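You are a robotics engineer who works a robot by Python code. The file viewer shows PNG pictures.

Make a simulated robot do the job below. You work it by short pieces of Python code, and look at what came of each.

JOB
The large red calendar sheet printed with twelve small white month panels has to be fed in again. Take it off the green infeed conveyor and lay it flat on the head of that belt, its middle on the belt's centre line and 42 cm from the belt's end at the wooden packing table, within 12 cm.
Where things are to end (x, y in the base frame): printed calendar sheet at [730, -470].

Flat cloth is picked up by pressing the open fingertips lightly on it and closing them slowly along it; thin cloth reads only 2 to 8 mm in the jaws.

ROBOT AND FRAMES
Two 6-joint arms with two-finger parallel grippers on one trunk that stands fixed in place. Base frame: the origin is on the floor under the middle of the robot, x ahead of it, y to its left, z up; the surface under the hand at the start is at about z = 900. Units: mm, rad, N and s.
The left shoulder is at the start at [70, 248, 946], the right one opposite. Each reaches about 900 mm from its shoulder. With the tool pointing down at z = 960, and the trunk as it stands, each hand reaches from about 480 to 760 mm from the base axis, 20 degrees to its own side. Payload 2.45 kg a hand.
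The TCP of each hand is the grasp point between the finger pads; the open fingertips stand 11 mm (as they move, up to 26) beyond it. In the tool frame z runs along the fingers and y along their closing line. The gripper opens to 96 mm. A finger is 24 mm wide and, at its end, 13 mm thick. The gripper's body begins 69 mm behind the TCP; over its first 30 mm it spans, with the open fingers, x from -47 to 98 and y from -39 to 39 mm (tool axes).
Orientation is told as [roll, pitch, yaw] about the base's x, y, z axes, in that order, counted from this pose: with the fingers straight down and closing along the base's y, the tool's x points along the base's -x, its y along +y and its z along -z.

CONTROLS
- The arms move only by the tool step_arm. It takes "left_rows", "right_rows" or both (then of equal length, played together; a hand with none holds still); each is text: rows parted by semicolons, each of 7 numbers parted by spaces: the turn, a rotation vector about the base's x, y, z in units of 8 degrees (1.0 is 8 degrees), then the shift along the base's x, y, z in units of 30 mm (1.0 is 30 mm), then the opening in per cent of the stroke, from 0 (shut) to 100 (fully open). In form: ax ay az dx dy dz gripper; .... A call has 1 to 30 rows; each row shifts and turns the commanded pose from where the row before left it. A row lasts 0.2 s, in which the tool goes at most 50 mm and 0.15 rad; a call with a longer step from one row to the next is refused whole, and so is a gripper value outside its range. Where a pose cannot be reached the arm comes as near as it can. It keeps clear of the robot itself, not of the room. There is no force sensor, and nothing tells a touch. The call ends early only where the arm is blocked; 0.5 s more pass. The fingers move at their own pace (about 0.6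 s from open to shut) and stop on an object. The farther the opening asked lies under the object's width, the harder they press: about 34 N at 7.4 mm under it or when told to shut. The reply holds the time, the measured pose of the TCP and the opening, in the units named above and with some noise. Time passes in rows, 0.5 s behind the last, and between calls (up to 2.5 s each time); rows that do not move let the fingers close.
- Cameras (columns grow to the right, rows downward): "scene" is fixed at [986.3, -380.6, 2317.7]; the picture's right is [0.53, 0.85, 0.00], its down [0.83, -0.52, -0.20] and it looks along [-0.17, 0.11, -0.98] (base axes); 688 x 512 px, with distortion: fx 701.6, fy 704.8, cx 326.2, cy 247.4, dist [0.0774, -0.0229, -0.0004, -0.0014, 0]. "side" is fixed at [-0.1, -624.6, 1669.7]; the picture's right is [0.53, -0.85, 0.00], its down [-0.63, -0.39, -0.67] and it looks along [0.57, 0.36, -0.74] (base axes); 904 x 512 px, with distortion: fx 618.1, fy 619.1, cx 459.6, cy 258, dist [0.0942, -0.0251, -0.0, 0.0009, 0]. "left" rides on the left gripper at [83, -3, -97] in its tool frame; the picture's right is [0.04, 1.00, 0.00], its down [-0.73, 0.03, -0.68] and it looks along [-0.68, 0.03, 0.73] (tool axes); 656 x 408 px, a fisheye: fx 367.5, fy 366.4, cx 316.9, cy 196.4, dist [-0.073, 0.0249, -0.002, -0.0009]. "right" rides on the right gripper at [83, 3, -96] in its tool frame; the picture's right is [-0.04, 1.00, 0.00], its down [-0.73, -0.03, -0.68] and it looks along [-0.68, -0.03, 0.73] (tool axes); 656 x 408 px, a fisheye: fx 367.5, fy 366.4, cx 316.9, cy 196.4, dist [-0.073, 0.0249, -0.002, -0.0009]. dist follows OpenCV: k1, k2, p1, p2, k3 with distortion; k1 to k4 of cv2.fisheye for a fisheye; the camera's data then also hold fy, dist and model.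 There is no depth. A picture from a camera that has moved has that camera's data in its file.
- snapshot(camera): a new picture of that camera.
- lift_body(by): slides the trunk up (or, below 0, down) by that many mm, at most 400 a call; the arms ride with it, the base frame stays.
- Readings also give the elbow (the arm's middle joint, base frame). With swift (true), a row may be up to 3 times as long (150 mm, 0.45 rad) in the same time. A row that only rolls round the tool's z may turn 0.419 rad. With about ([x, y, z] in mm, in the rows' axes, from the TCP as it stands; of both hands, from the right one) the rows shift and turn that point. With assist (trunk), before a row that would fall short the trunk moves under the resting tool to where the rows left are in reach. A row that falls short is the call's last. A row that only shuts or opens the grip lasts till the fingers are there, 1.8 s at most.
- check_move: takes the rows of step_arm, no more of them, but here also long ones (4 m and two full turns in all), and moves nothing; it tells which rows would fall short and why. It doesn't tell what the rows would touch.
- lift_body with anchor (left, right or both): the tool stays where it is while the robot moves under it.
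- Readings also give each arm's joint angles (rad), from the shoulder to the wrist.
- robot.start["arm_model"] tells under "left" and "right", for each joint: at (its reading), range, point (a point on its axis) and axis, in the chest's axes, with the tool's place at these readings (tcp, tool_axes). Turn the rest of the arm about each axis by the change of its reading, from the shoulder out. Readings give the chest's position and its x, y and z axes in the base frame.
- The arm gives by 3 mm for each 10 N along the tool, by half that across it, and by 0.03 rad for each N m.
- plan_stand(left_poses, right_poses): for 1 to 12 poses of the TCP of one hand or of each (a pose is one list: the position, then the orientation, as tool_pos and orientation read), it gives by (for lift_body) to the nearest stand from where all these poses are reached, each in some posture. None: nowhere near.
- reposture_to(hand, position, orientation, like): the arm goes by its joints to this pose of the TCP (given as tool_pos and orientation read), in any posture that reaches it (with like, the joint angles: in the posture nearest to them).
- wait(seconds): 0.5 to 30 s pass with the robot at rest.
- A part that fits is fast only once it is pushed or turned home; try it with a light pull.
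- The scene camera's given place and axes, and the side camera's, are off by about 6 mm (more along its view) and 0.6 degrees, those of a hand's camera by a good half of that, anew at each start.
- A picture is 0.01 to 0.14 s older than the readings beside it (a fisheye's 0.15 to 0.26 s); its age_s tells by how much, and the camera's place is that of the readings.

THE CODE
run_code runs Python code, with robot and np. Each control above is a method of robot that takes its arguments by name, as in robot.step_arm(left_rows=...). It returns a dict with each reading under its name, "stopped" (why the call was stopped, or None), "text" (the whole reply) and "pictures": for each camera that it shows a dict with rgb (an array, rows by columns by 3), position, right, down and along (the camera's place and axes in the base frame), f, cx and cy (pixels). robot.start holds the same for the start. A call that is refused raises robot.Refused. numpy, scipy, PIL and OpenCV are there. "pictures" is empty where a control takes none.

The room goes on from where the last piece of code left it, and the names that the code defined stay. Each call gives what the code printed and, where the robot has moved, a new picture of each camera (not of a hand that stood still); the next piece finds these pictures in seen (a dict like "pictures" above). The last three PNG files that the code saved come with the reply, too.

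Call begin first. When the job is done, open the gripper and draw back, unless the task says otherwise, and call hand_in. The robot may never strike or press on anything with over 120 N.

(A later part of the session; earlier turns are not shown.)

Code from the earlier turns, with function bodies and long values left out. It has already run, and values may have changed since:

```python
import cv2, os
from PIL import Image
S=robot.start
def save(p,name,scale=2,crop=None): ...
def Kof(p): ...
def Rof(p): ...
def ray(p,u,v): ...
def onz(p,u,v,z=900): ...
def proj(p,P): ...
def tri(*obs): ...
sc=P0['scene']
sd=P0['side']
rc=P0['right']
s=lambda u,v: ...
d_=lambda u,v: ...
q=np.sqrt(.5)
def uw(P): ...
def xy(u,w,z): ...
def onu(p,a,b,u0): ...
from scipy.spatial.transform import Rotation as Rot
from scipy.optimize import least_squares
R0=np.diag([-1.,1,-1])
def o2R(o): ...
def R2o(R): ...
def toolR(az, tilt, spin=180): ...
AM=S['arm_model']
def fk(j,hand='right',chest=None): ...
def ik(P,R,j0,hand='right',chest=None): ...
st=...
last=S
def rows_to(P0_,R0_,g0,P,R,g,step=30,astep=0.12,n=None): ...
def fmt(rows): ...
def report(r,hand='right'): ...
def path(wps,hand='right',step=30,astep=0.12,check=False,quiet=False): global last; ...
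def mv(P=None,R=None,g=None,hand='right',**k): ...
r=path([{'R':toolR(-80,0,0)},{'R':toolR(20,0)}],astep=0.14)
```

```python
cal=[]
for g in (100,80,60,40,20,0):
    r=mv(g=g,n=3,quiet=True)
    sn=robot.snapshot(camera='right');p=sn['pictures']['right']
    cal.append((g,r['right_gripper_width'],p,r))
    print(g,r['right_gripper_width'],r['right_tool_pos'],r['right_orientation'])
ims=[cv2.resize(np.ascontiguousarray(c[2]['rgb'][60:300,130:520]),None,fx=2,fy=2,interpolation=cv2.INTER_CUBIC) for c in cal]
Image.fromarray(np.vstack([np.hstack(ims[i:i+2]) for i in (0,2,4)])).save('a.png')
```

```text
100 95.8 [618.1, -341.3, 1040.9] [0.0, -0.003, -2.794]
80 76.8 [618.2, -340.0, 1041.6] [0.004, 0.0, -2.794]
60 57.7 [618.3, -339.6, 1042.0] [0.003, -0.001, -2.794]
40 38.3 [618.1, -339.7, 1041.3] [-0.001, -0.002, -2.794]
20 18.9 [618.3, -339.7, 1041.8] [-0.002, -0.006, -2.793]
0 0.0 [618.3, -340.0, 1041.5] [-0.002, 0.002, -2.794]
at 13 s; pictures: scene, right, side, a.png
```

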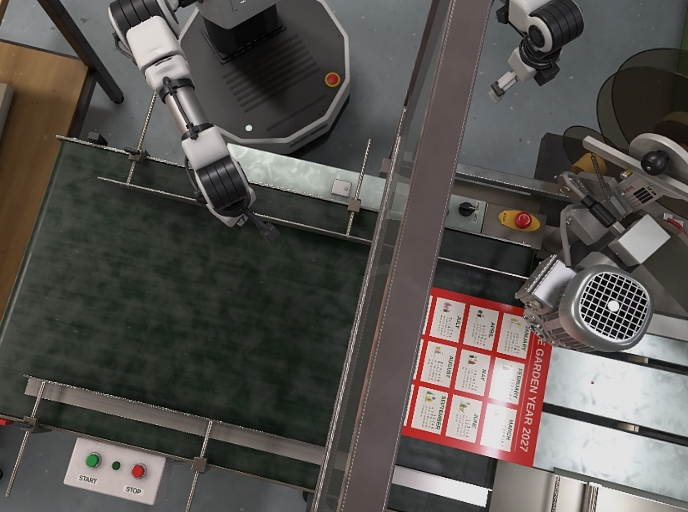

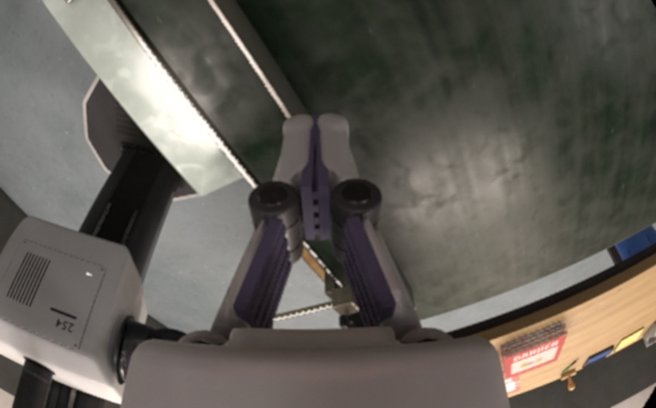

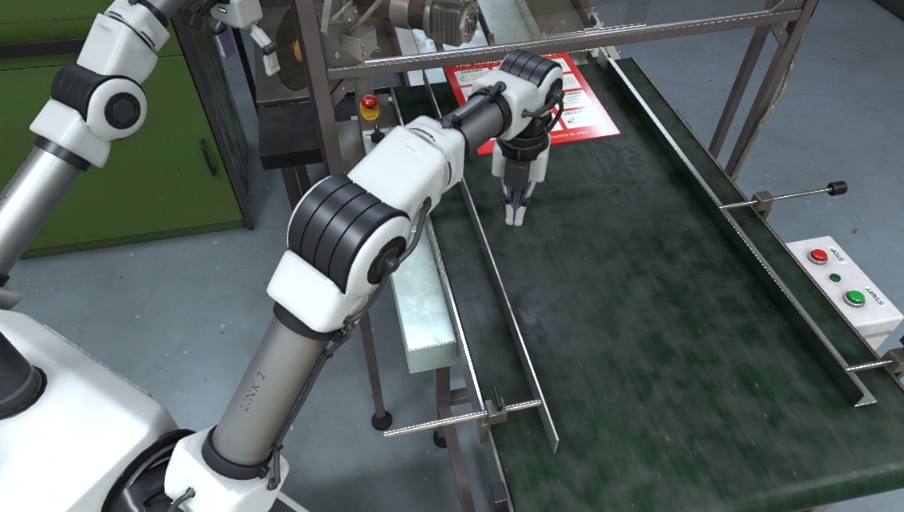

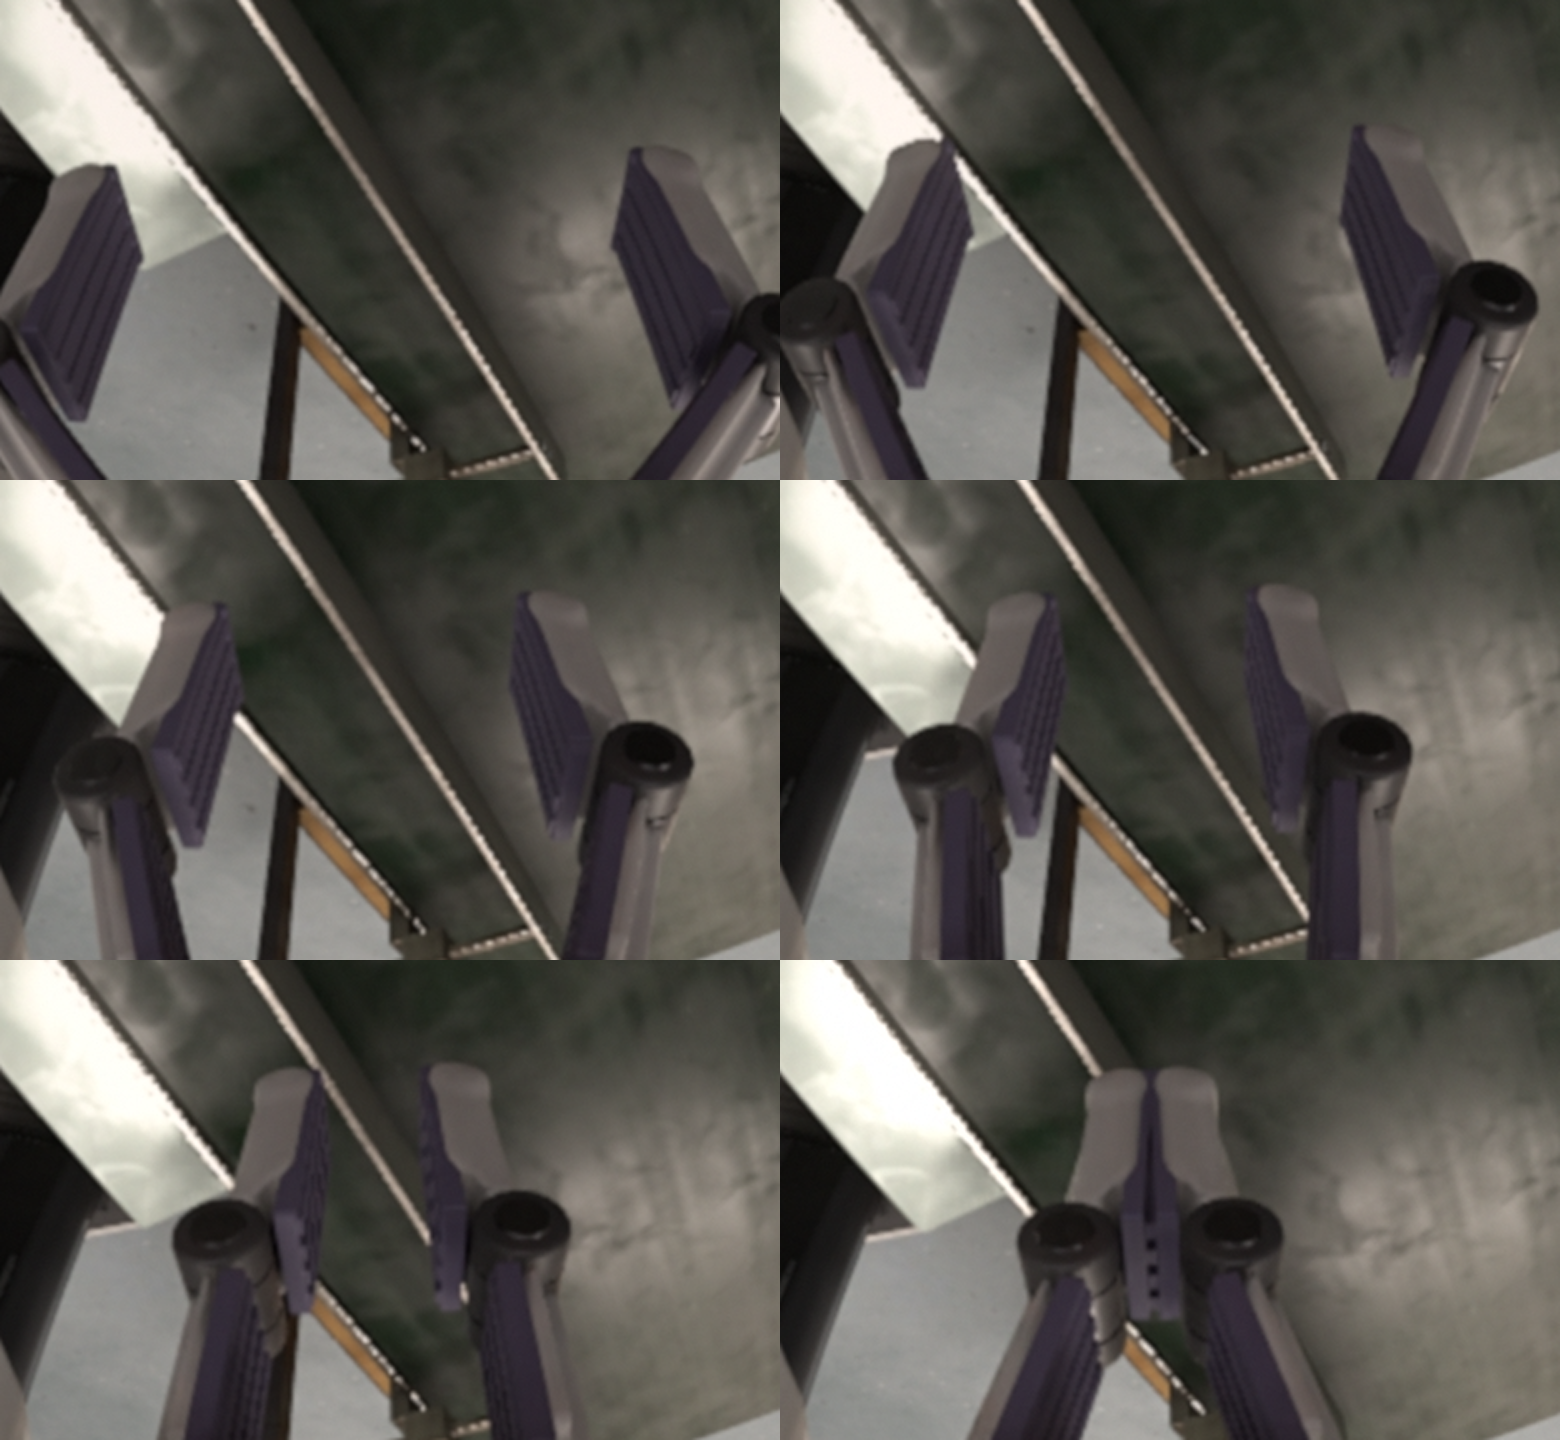

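```python
tips=[((113,166),(632,148)),((953-780,140),(1354-780,126)),((225,603-480),(520,592-480)),((1057-780,595-480),(1249-780,587-480)),((321,1070-960),(424,1065-960)),((1150-780,1070-960),(1150-780,1070-960))]
for c,tp in zip(cal,tips):
    p=c[2];r=c[3];R=o2R(r['right_orientation']);P=np.array(r['right_tool_pos']);out=[]
    for a,b in tp:
        o,d=ray(p,130+(a+.5)/2-.5,60+(b+.5)/2-.5);o=R.T@(o-P);d=R.T@d
        out.append(o+d*(12-o[0])/d[0])
    print(c[1],out)
r=robot.lift_body(by=60,anchor='right');print(r['text'])
```

```text
95.8 [array([ 12.  , -50.4 ,   9.87]), array([12.  , 45.09, 10.09])]
76.8 [array([ 12.  , -37.8 ,  18.15]), array([12.  , 38.25, 18.36])]
57.7 [array([ 12.  , -27.52,  20.95]), array([12.  , 28.31, 21.36])]
38.3 [array([ 12.  , -17.54,  22.81]), array([12.  , 18.67, 23.29])]
18.9 [array([ 12.  , -11.39,  25.06]), array([12.  ,  8.11, 25.6 ])]
0.0 [array([12.  , -1.04, 24.59]), array([12.  , -1.04, 24.59])]
time_s: 14.8
left_tool_pos: [680.2, 247.4, 1125.2]
left_orientation: [0.0, 0.004, 0.0]
left_gripper_width: 96.2
left_joint angles: [2.173, 0.0, 0.0, 0.229, 0.0, -1.943, 0.0]
left_elbow: [399.1, 248.0, 1194.5]
right_tool_pos: [618.7, -339.8, 1041.2]
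right_orientation: [-0.002, 0.0, -2.794]
right_gripper_width: 0.0
right_joint angles: [2.545, 0.18, 0.0, 1.208, -0.15, -1.328, 2.728]
right_elbow: [305.0, -314.6, 1292.1]
trunk travel left (down, up): [-490.0, 350.0]
chest position: [4.6, -0.3, 1006.1]
chest axes: [[1.0, 0.0, -0.0046], [0.0, 1.0, 0.0004], [0.0046, -0.0004, 1.0]]
at 15 s; pictures: scene, left, side
```

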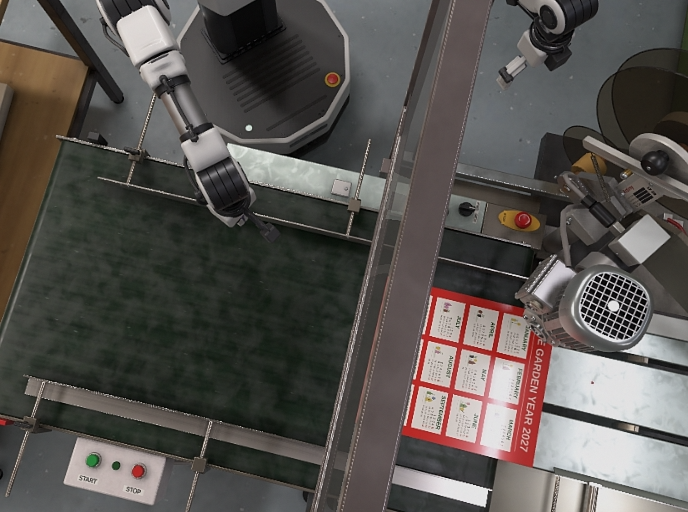

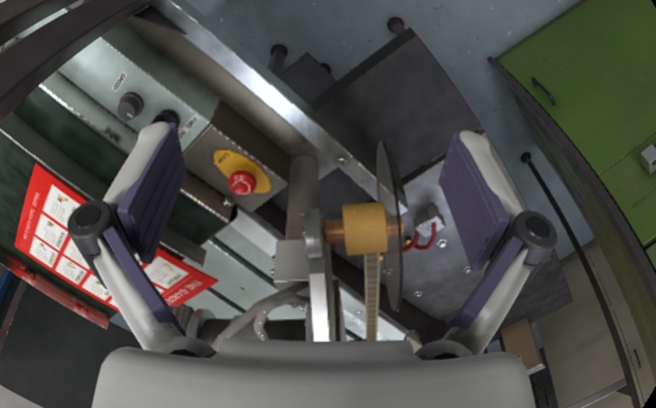

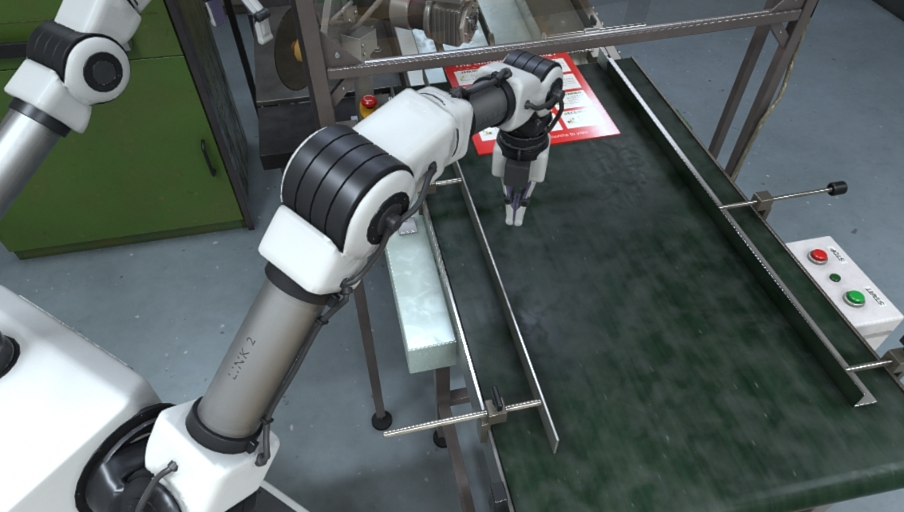

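```python
def ext(w): return 26-(61-np.sqrt(61**2-(w/2-8)**2))
st['right']['P']=np.array([620,-340,1040.])
wp=[{'P':xy(325,750,1000),'R':toolR(22,45),'g':60},{'P':xy(400,745,960)}]
path(wp,check=True)
r=path(wp);print(r['text'])
```

```text
every row is in reach
t 17.2 P [ 806.9 -245.   961.5] uw [397.32 743.81 961.5 ] err [-2.74 -1.05  1.5 ] rerr [0.02 0.16 0.12] g 57.5 stop None
time_s: 17.2
left_tool_pos: [682.1, 248.0, 1126.9]
left_orientation: [0.0, 0.003, 0.0]
left_gripper_width: 96.2
left_joint angles: [2.169, 0.0, 0.0, 0.213, 0.0, -1.951, 0.0]
left_elbow: [396.7, 247.5, 1190.9]
right_tool_pos: [806.9, -245.0, 961.5]
right_orientation: [-0.002, 0.783, -2.757]
right_gripper_width: 57.5
right_joint angles: [2.274, 0.098, 0.0, 1.171, 0.644, -0.463, 2.169]
right_elbow: [375.9, -282.9, 1224.3]
right joints allow a turn about the tool's z of: [0.698, -5.061]
trunk travel left (down, up): [-490.0, 350.0]
chest position: [5.8, 1.4, 1005.5]
chest axes: [[1.0, -0.0002, -0.0051], [0.0002, 1.0, 0.0001], [0.0051, -0.0001, 1.0]]
at 17 s; pictures: scene, right, side
```

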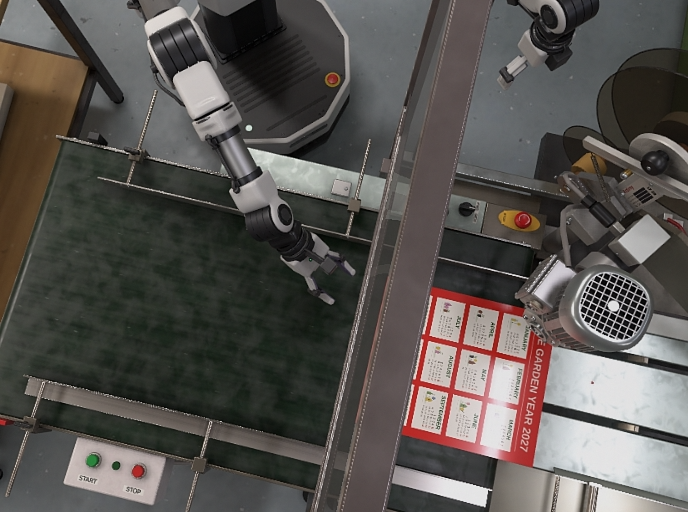

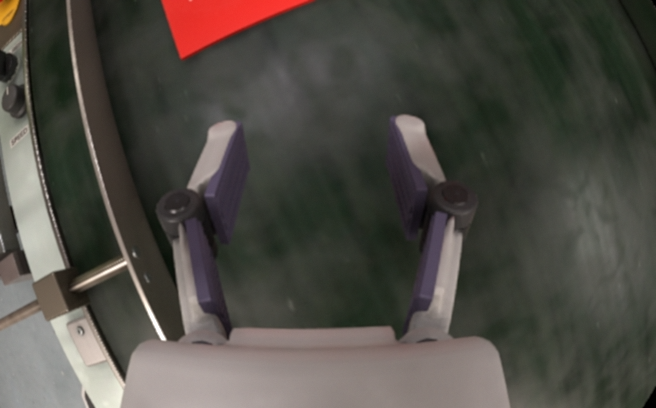

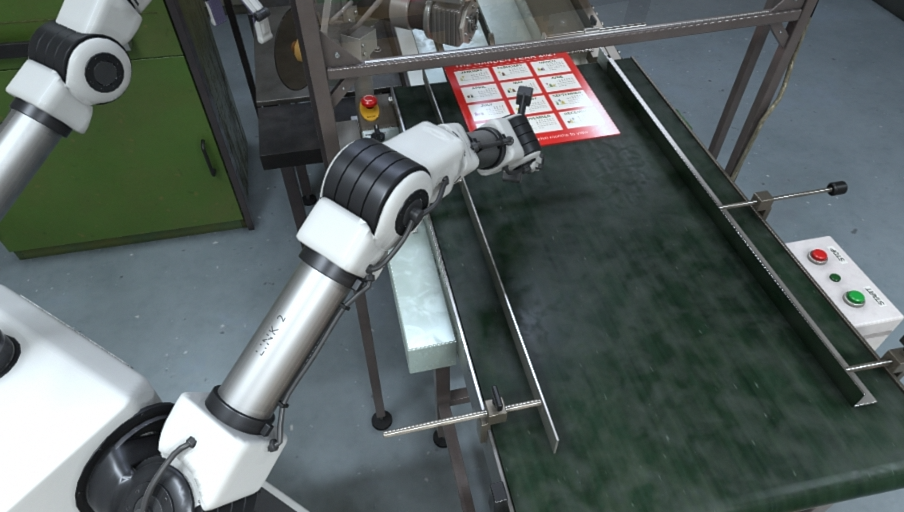

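```python
p=seen['right'];print(uw(onz(p,182,57,902)),uw(onz(p,312,1,902)), tri((p,182,57),(rc,440,240)))
def probe(P,z0,z1,dz=1.5,thr=1.5,hand='right'):
    base=[]
    for z in np.arange(z0,z1-1e-6,-dz):
        r=mv([P[0],P[1],z],quiet=True,hand=hand)
        Pm=np.array(r[hand+'_tool_pos']);e=Pm-st[hand]['P'];re=np.degrees(Rot.from_matrix(o2R(r[hand+'_orientation'])@st[hand]['R'].T).as_rotvec())
        print(z,Pm,e,re,r[hand+'_gripper_width'])
        if len(base)<3: base.append(e[2])
        elif e[2]-np.mean(base)>thr: print('touch');break
        if r['stopped']: break
probe(xy(400,745,0),936,916)
```

```text
[503.13 702.68 902.  ] [500.9  785.95 902.  ] (array([ 854.66, -137.28,  894.62]), [0.5, 0.5])
936.0 [ 805.9 -243.7  936.8] [-3.74  0.25  0.8 ] [-0.02 -0.05  0.11] 57.5
934.5 [ 806.4 -244.   936.5] [-3.24 -0.05  2.  ] [-0.02 -0.05  0.11] 57.5
933.0 [ 805.4 -243.7  935. ] [-4.24  0.25  2.  ] [-0.02 -0.05  0.11] 57.5
931.5 [ 805.7 -244.1  933. ] [-3.94 -0.15  1.5 ] [-0.02 -0.05  0.11] 57.5
930.0 [ 806.  -244.   932.7] [-3.64 -0.05  2.7 ] [-0.02 -0.05  0.11] 57.5
928.5 [ 804.8 -244.4  930.9] [-4.84 -0.45  2.4 ] [-0.02 -0.05  0.11] 57.5
927.0 [ 806.1 -243.   928. ] [-3.54  0.95  1.  ] [-0.02 -0.05  0.11] 57.5
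925.5 [ 806.2 -244.3  927.5] [-3.44 -0.35  2.  ] [-0.02 -0.05  0.11] 57.5
924.0 [ 806.8 -242.5  924.8] [-2.84  1.45  0.8 ] [-0.02 -0.05  0.11] 57.5
922.5 [ 806.8 -242.9  924.3] [-2.84  1.05  1.8 ] [ 0.07 -0.07  0.25] 57.5
921.0 [ 806.8 -242.9  924.3] [-2.84  1.05  3.3 ] [ 0.07 -0.07  0.25] 57.5
touch
at 24 s; pictures: scene, right, side
```

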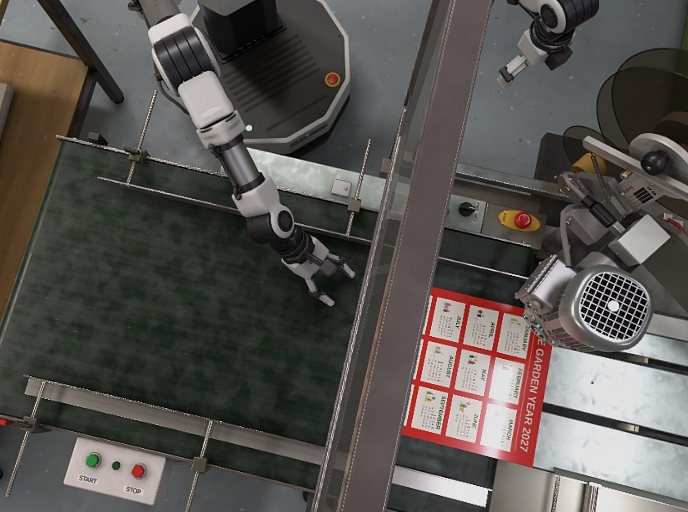

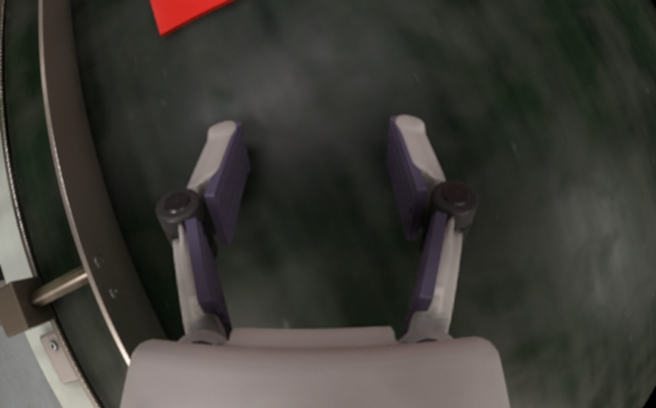

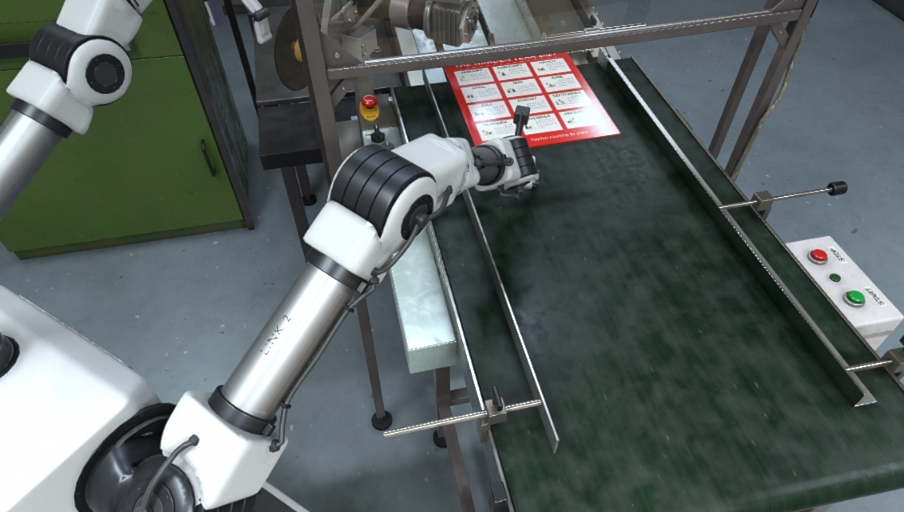

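```python
probe(xy(400,745,0),919.5,915,dz=1.5,thr=5)
print(last['right_joint angles'],last['chest position'],last['chest axes'])
r=mv(xy(400,745,945))
```

```text
919.5 [ 806.1 -244.4  924.9] [-3.54 -0.45  5.4 ] [ 0.13 -0.42  0.11] 58.3
918.0 [ 806.  -244.4  924.9] [-3.64 -0.45  6.9 ] [ 0.13 -0.42  0.11] 58.3
916.5 [ 806.  -244.4  924.8] [-3.64 -0.45  8.3 ] [ 0.19 -0.58  0.05] 58.3
915.0 [ 806.  -244.4  924.8] [-3.64 -0.45  9.8 ] [ 0.19 -0.58  0.05] 58.5
[2.224, 0.101, 0.0, 1.206, 0.801, -0.396, 2.002] [3.8, -0.1, 1005.5] [[1.0, 0.0, -0.0027], [0.0, 1.0, -0.0007], [0.0027, 0.0007, 1.0]]
t 26.8 P [ 806.5 -241.6  946.4] uw [399.44 741.12 946.4 ] err [-3.14  2.35  1.4 ] rerr [-0.   -0.1   0.11] g 57.8 stop None
at 27 s; pictures: scene, right, side
```

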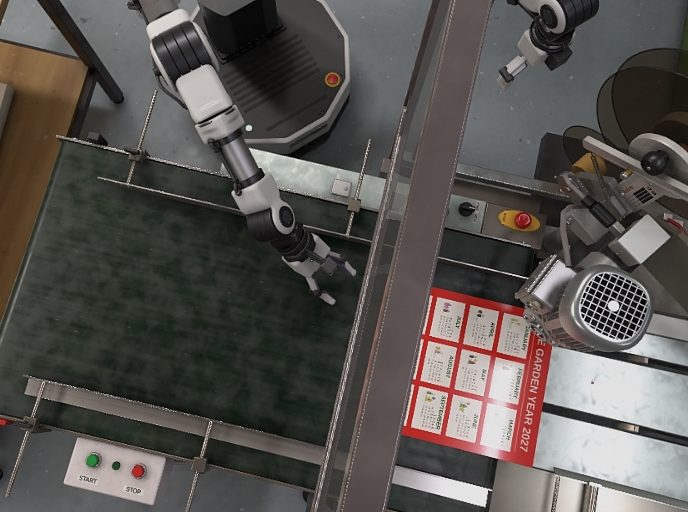

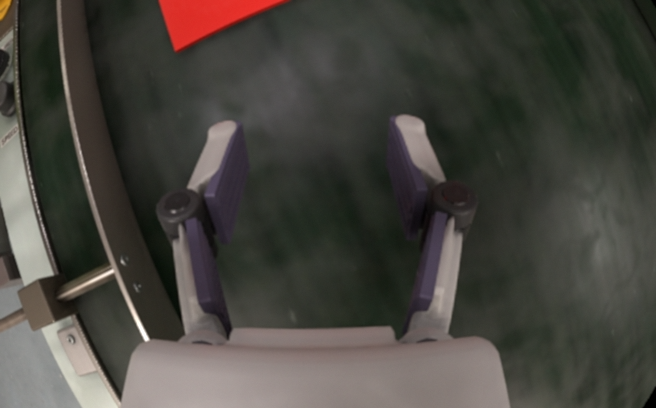

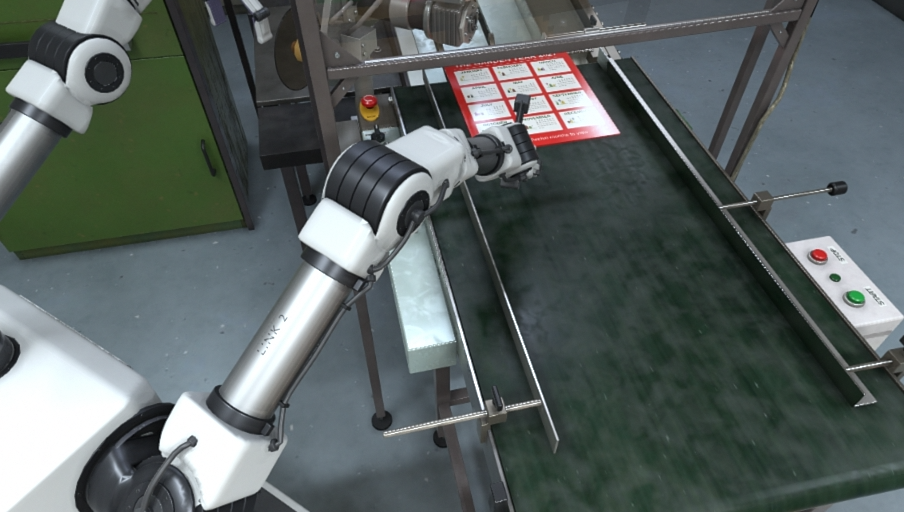

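```python
ch=np.array(last['chest position']);j0=last['right_joint angles']
for u,w in [(515,750),(522,755),(528,750),(525,765)]:
  for az,t in [(22,45),(22,48),(22,51),(30,48),(30,52),(35,52),(15,48)]:
    j,e=ik(xy(u,w,922),toolR(az,t),j0,chest=ch)
    pts=fk(j,chest=ch)[2]
    print(u,w,az,t,j[[3,4,5,6]],round(e,1),uw(pts[5]),round(np.linalg.norm(pts[5]-pts[1])))
```

```text
515 750 22 45 [ 0.18  0.34 -0.83  2.67] 1.6 [ 379.17  691.42 1067.29] 690
515 750 22 48 [ 0.44  0.44 -0.65  2.55] 0.0 [ 373.65  689.99 1060.22] 684
515 750 22 51 [ 0.57  0.57 -0.54  2.42] 0.0 [ 367.18  687.24 1052.  ] 677
515 750 30 48 [ 0.18  0.51 -0.84  2.43] 2.6 [ 364.68  707.65 1059.08] 690
515 750 30 52 [ 0.43  0.68 -0.68  2.24] 0.0 [ 357.72  707.84 1049.18] 684
515 750 35 52 [ 0.18  0.66 -0.84  2.25] 1.7 [ 353.42  719.89 1048.49] 690
515 750 15 48 [ 0.53  0.31 -0.55  2.75] 0.0 [ 382.01  673.21 1060.22] 679
522 755 22 45 [ 0.18  0.34 -0.8   2.67] 8.2 [ 380.6   690.27 1064.08] 690
522 755 22 48 [ 0.18  0.37 -0.77  2.64] 2.3 [ 378.78  692.84 1059.11] 690
522 755 22 51 [ 0.41  0.49 -0.61  2.51] 0.0 [ 374.18  692.24 1052.  ] 686
522 755 30 48 [ 0.18  0.51 -0.81  2.43] 9.1 [ 366.57  706.03 1056.15] 690
522 755 30 52 [ 0.18  0.59 -0.78  2.36] 2.3 [ 363.    710.44 1048.16] 690
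522 755 35 52 [ 0.18  0.66 -0.82  2.25] 8.2 [ 355.68  717.91 1045.87] 690
522 755 15 48 [ 0.34  0.26 -0.65  2.81] 0.0 [ 389.01  678.21 1060.22] 688
528 750 22 45 [ 0.18  0.33 -0.8   2.68] 9.0 [ 385.79  684.6  1063.65] 690
528 750 22 48 [ 0.18  0.37 -0.76  2.65] 3.1 [ 384.07  687.1  1058.7 ] 690
528 750 22 51 [ 0.38  0.47 -0.62  2.54] 0.0 [ 380.18  687.24 1052.  ] 687
528 750 30 48 [ 0.18  0.51 -0.81  2.44] 9.8 [ 371.95  700.48 1055.83] 690
528 750 30 52 [ 0.18  0.58 -0.77  2.38] 3.0 [ 368.51  704.84 1047.89] 690
528 750 35 52 [ 0.18  0.66 -0.81  2.26] 8.8 [ 361.21  712.45 1045.64] 690
528 750 15 48 [ 0.28  0.24 -0.68  2.84] 0.0 [ 395.01  673.21 1060.22] 689
525 765 22 45 [ 0.18  0.34 -0.78  2.66] 15.2 [ 377.85  693.65 1060.74] 690
525 765 22 48 [ 0.18  0.38 -0.75  2.63] 9.4 [ 376.08  696.12 1055.71] 690
525 765 22 51 [ 0.18  0.43 -0.71  2.59] 3.8 [ 374.24  698.63 1050.2 ] 690
525 765 30 48 [ 0.18  0.52 -0.79  2.42] 16.2 [ 364.18  708.78 1053.06] 690
525 765 30 52 [ 0.18  0.59 -0.76  2.35] 9.6 [ 360.74  712.96 1045.09] 690
525 765 35 52 [ 0.18  0.67 -0.79  2.24] 15.5 [ 353.59  720.17 1043.07] 690
525 765 15 48 [ 0.18  0.24 -0.72  2.83] 5.4 [ 387.43  683.5  1057.5 ] 690
at 27 s; pictures: none, as the robot has not moved
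```

```python
r=mv(xy(410,752,938),toolR(22,51),80)
sdp=robot.snapshot(camera='side')['pictures']['side'];scp=robot.snapshot(camera='scene')['pictures']['scene']
save(sdp,'a.png',5,(400,20,640,220));save(scp,'b.png',6,(220,160,400,320))
print(uw(robot.snapshot(camera='right')['pictures']['right']['position']))
```

```text
t 28.0 P [ 820.  -241.1  940.2] uw [409.34 750.31 940.2 ] err [-1.66  0.73  2.2 ] rerr [-0.02  0.06  0.09] g 77.0 stop None
[ 386.5   741.76 1065.3 ]
at 28 s; pictures: scene, right, side, a.png, b.png
```

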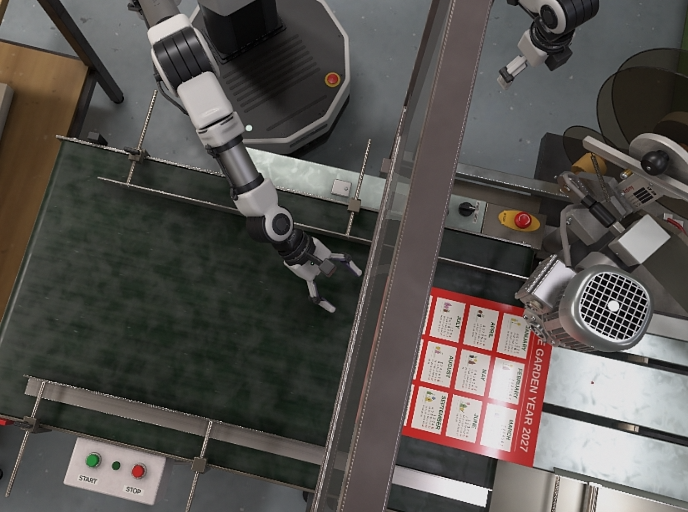

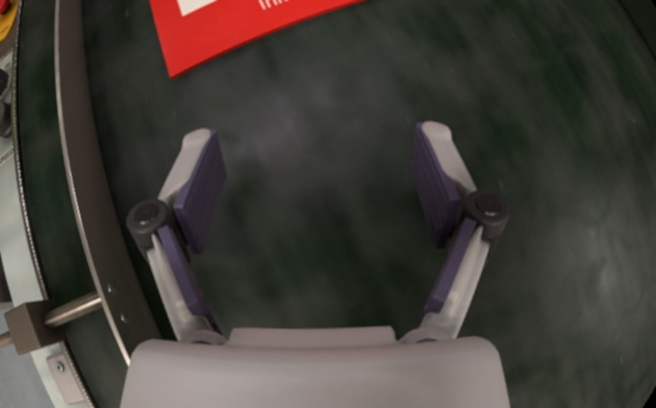

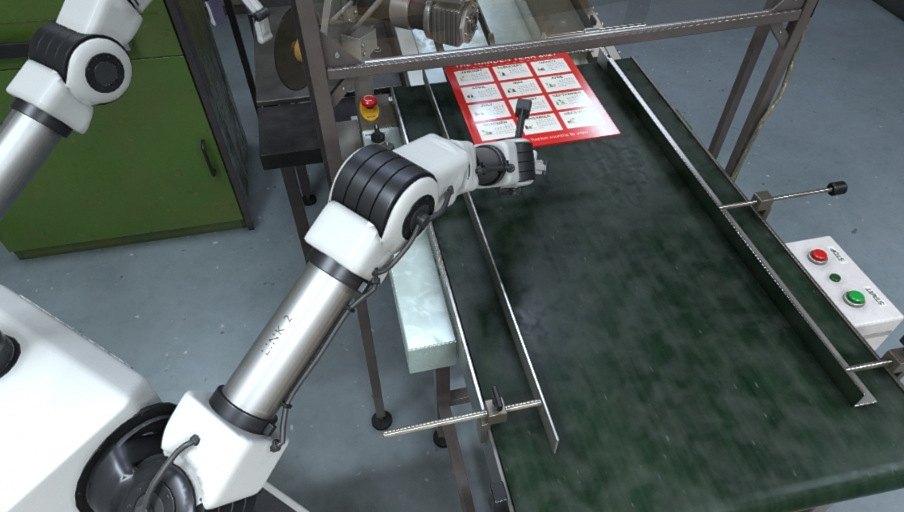

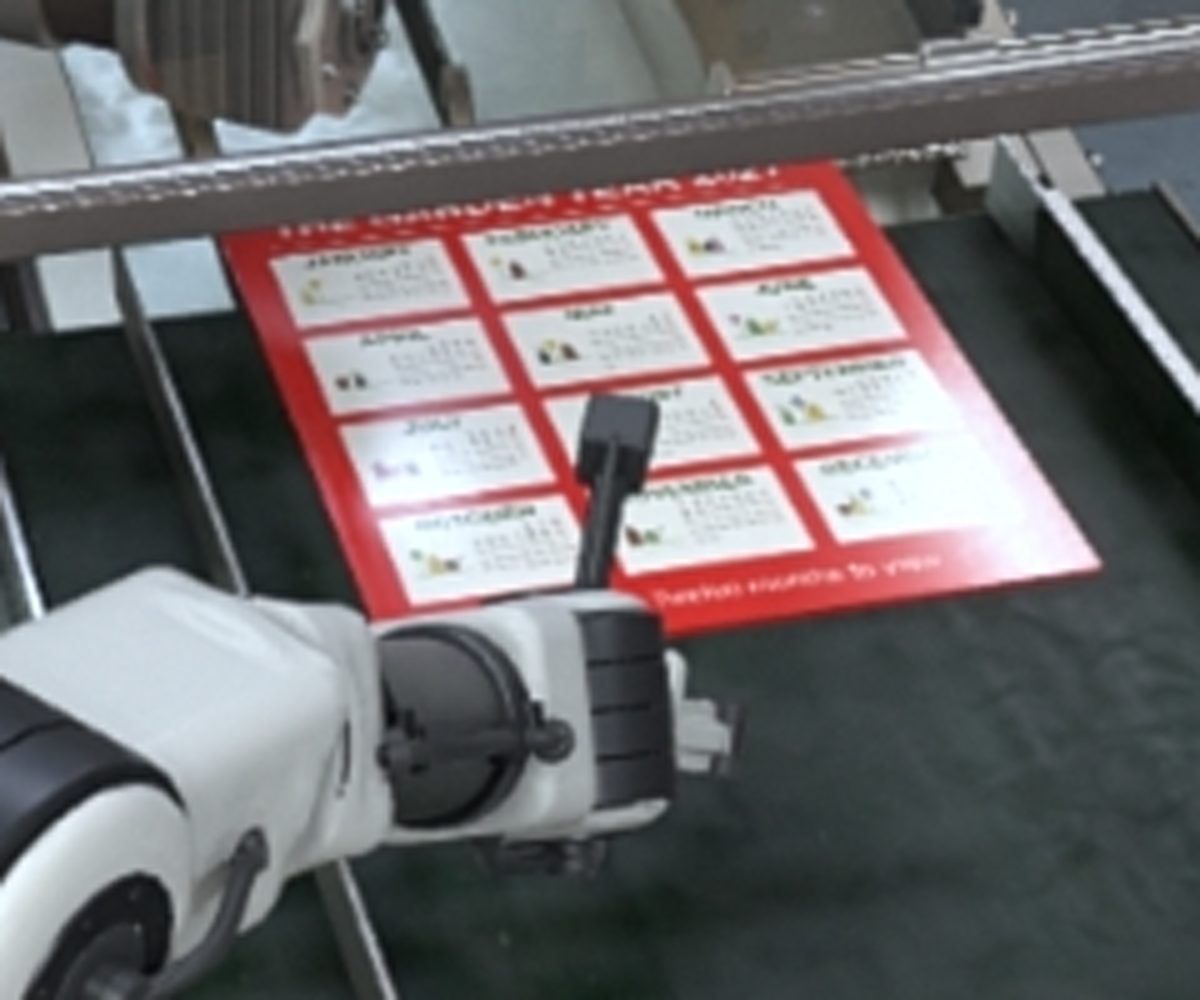

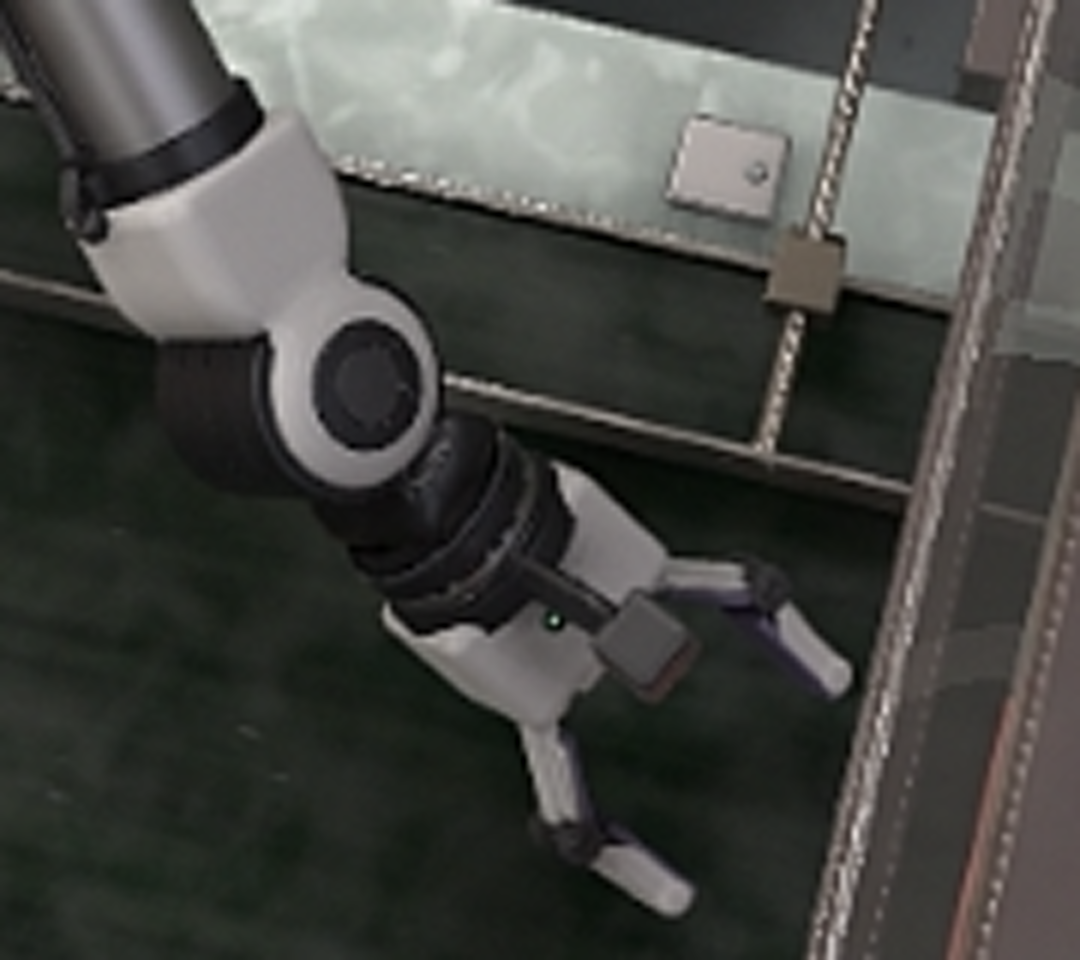

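```python
wp=[{'P':xy(470,752,933),'step':20},{'P':xy(520,752,933),'step':12}]
path(wp,check=True)
r=path(wp);print(r['text'])
p=robot.snapshot(camera='right')['pictures']['right'];save(p,'a.png',2.5)
```

```text
every row is in reach
t 31.0 P [ 895.8 -165.   933.4] uw [516.75 750.1  933.4 ] err [-3.64 -0.95  0.4 ] rerr [-0.12  0.2   0.16] g 77.0 stop None
time_s: 31.0
left_tool_pos: [682.5, 248.3, 1126.1]
left_orientation: [0.0, 0.004, 0.0]
left_gripper_width: 96.2
left_joint angles: [2.164, 0.0, 0.0, 0.206, 0.0, -1.957, 0.0]
left_elbow: [396.6, 249.0, 1191.2]
right_tool_pos: [895.8, -165.0, 933.4]
right_orientation: [0.001, 0.886, -2.754]
right_gripper_width: 77.0
right_joint angles: [1.934, -0.035, 0.0, 0.599, 0.564, -0.543, 2.426]
right_elbow: [431.4, -235.2, 1108.4]
right joints allow a turn about the tool's z of: [0.524, -5.411]
trunk travel left (down, up): [-490.0, 350.0]
chest position: [5.5, -0.4, 1005.4]
chest axes: [[1.0, 0.0, -0.0053], [0.0, 1.0, -0.0001], [0.0053, 0.0001, 1.0]]
at 31 s; pictures: scene, right, side, a.png
```

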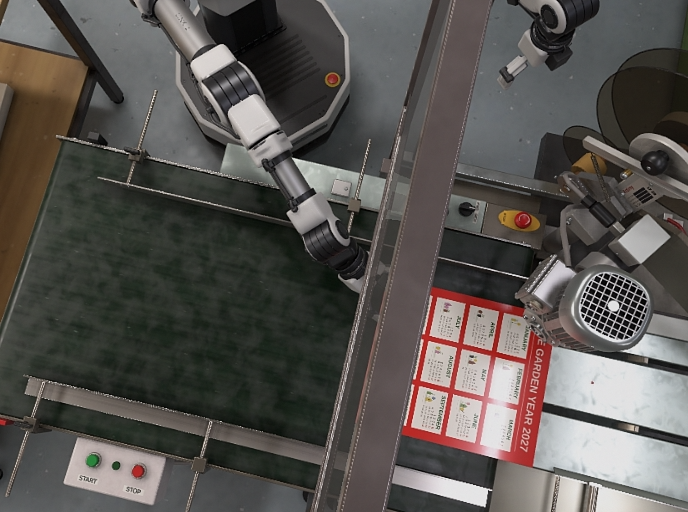

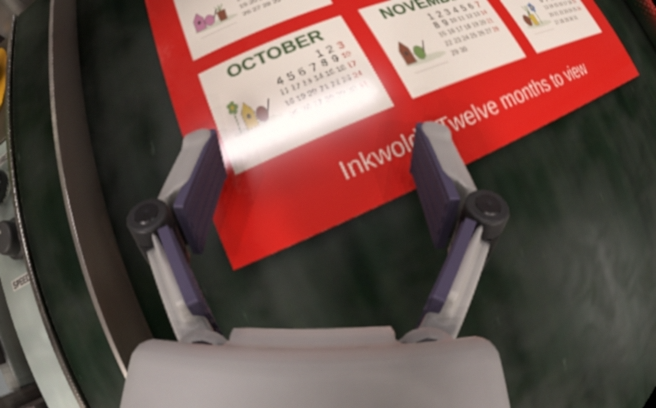

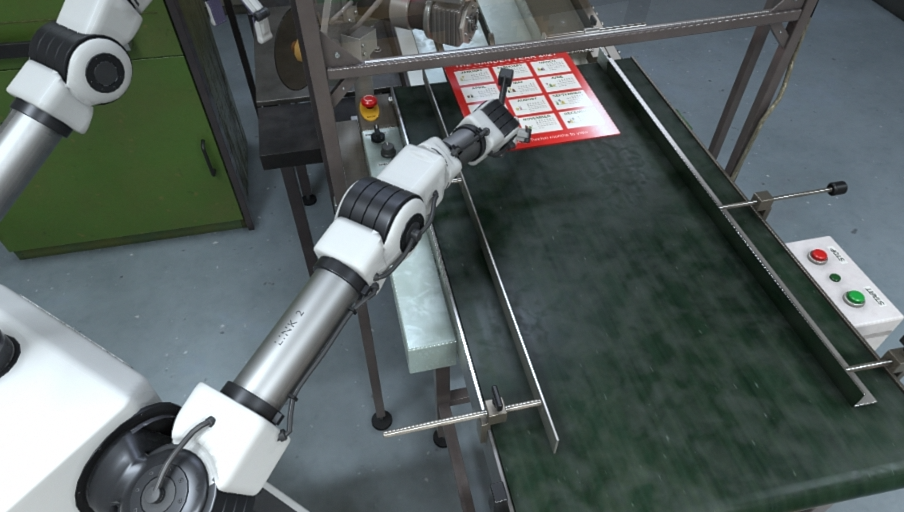

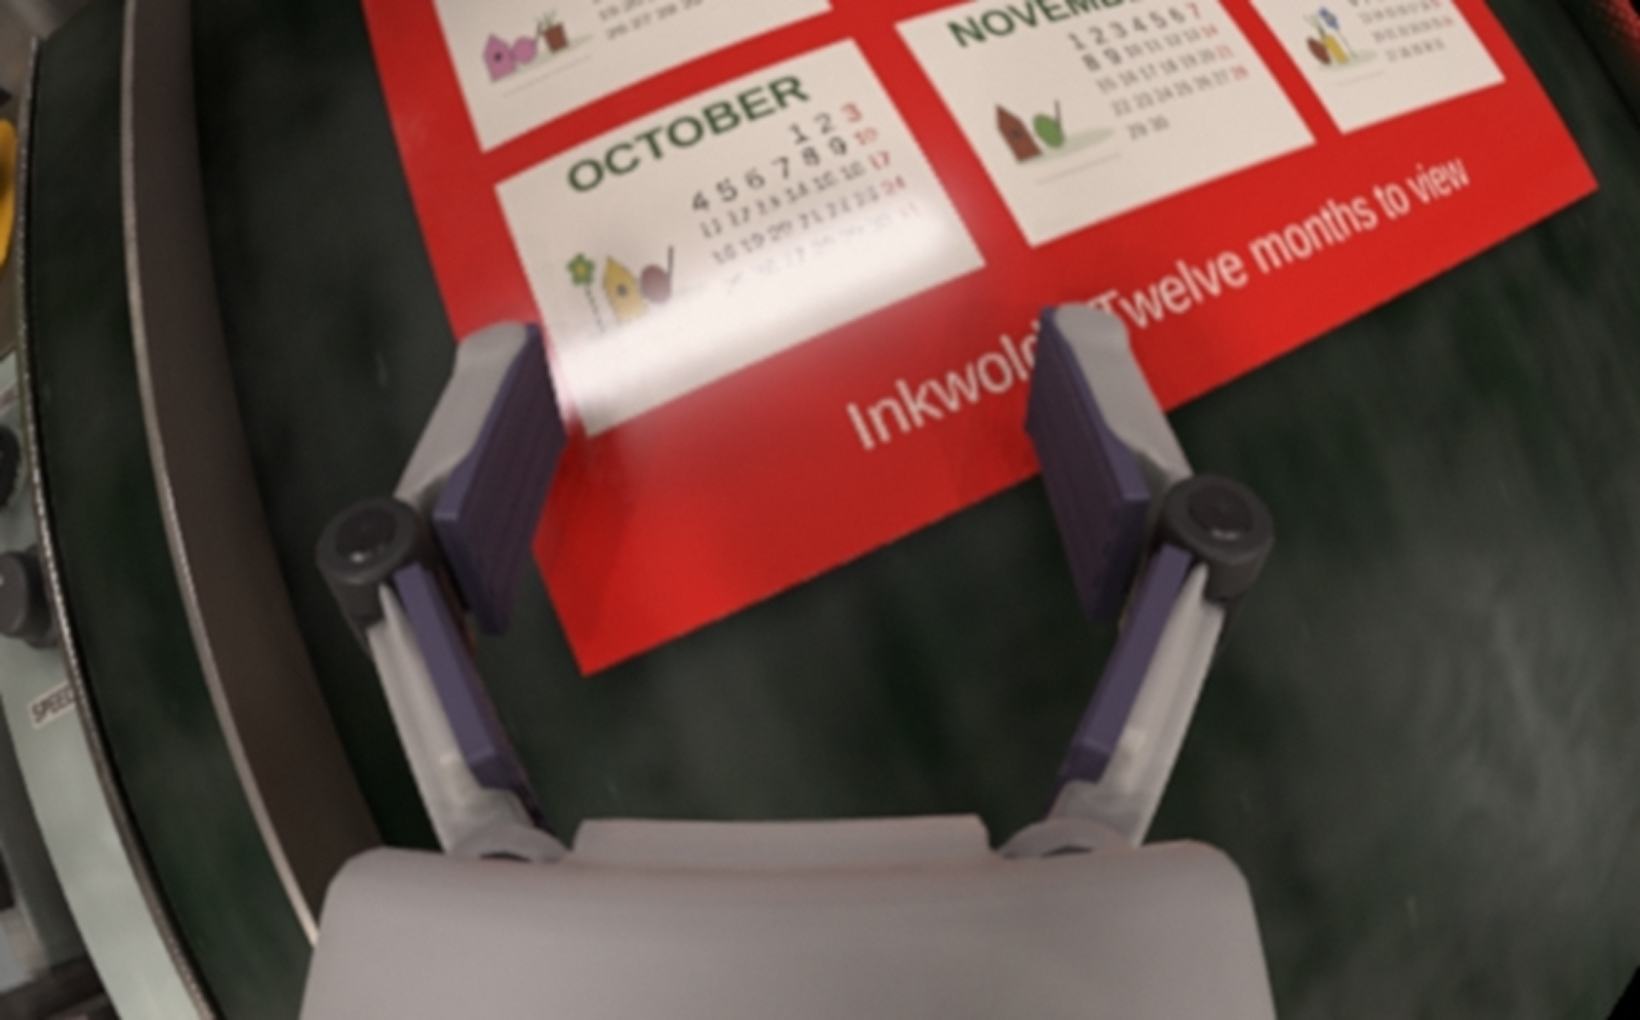

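```python
print(uw(onz(p,233.5,270,902)),uw(onz(p,639,74,902)))
r=mv(xy(525,752,930))
probe(xy(525,752,0),927,917,dz=2,thr=3)
p=robot.snapshot(camera='right')['pictures']['right'];save(p,'a.png',2.5)
```

```text
[502.73 700.15 902.  ] [502.04 995.67 902.  ]
t 31.5 P [ 900.2 -161.1  930.6] uw [522.62 750.45 930.6 ] err [-2.78 -0.59  0.6 ] rerr [-0.16  0.19  0.12] g 77.0 stop None
927.0 [ 900.  -160.4  928.2] [-2.98  0.11  1.2 ] [-0.16  0.19  0.12] 77.0
925.0 [ 900.4 -159.4  926. ] [-2.58  1.11  1.  ] [-0.16  0.19  0.12] 77.0
923.0 [ 900.9 -159.   924.2] [-2.08  1.51  1.2 ] [-0.12  0.2   0.28] 77.0
921.0 [ 900.7 -159.   924. ] [-2.28  1.51  3.  ] [-0.22 -0.02  0.11] 77.0
919.0 [ 900.8 -159.   923.9] [-2.18  1.51  4.9 ] [-0.16 -0.18  0.17] 77.0
touch
at 34 s; pictures: scene, right, side, a.png
```

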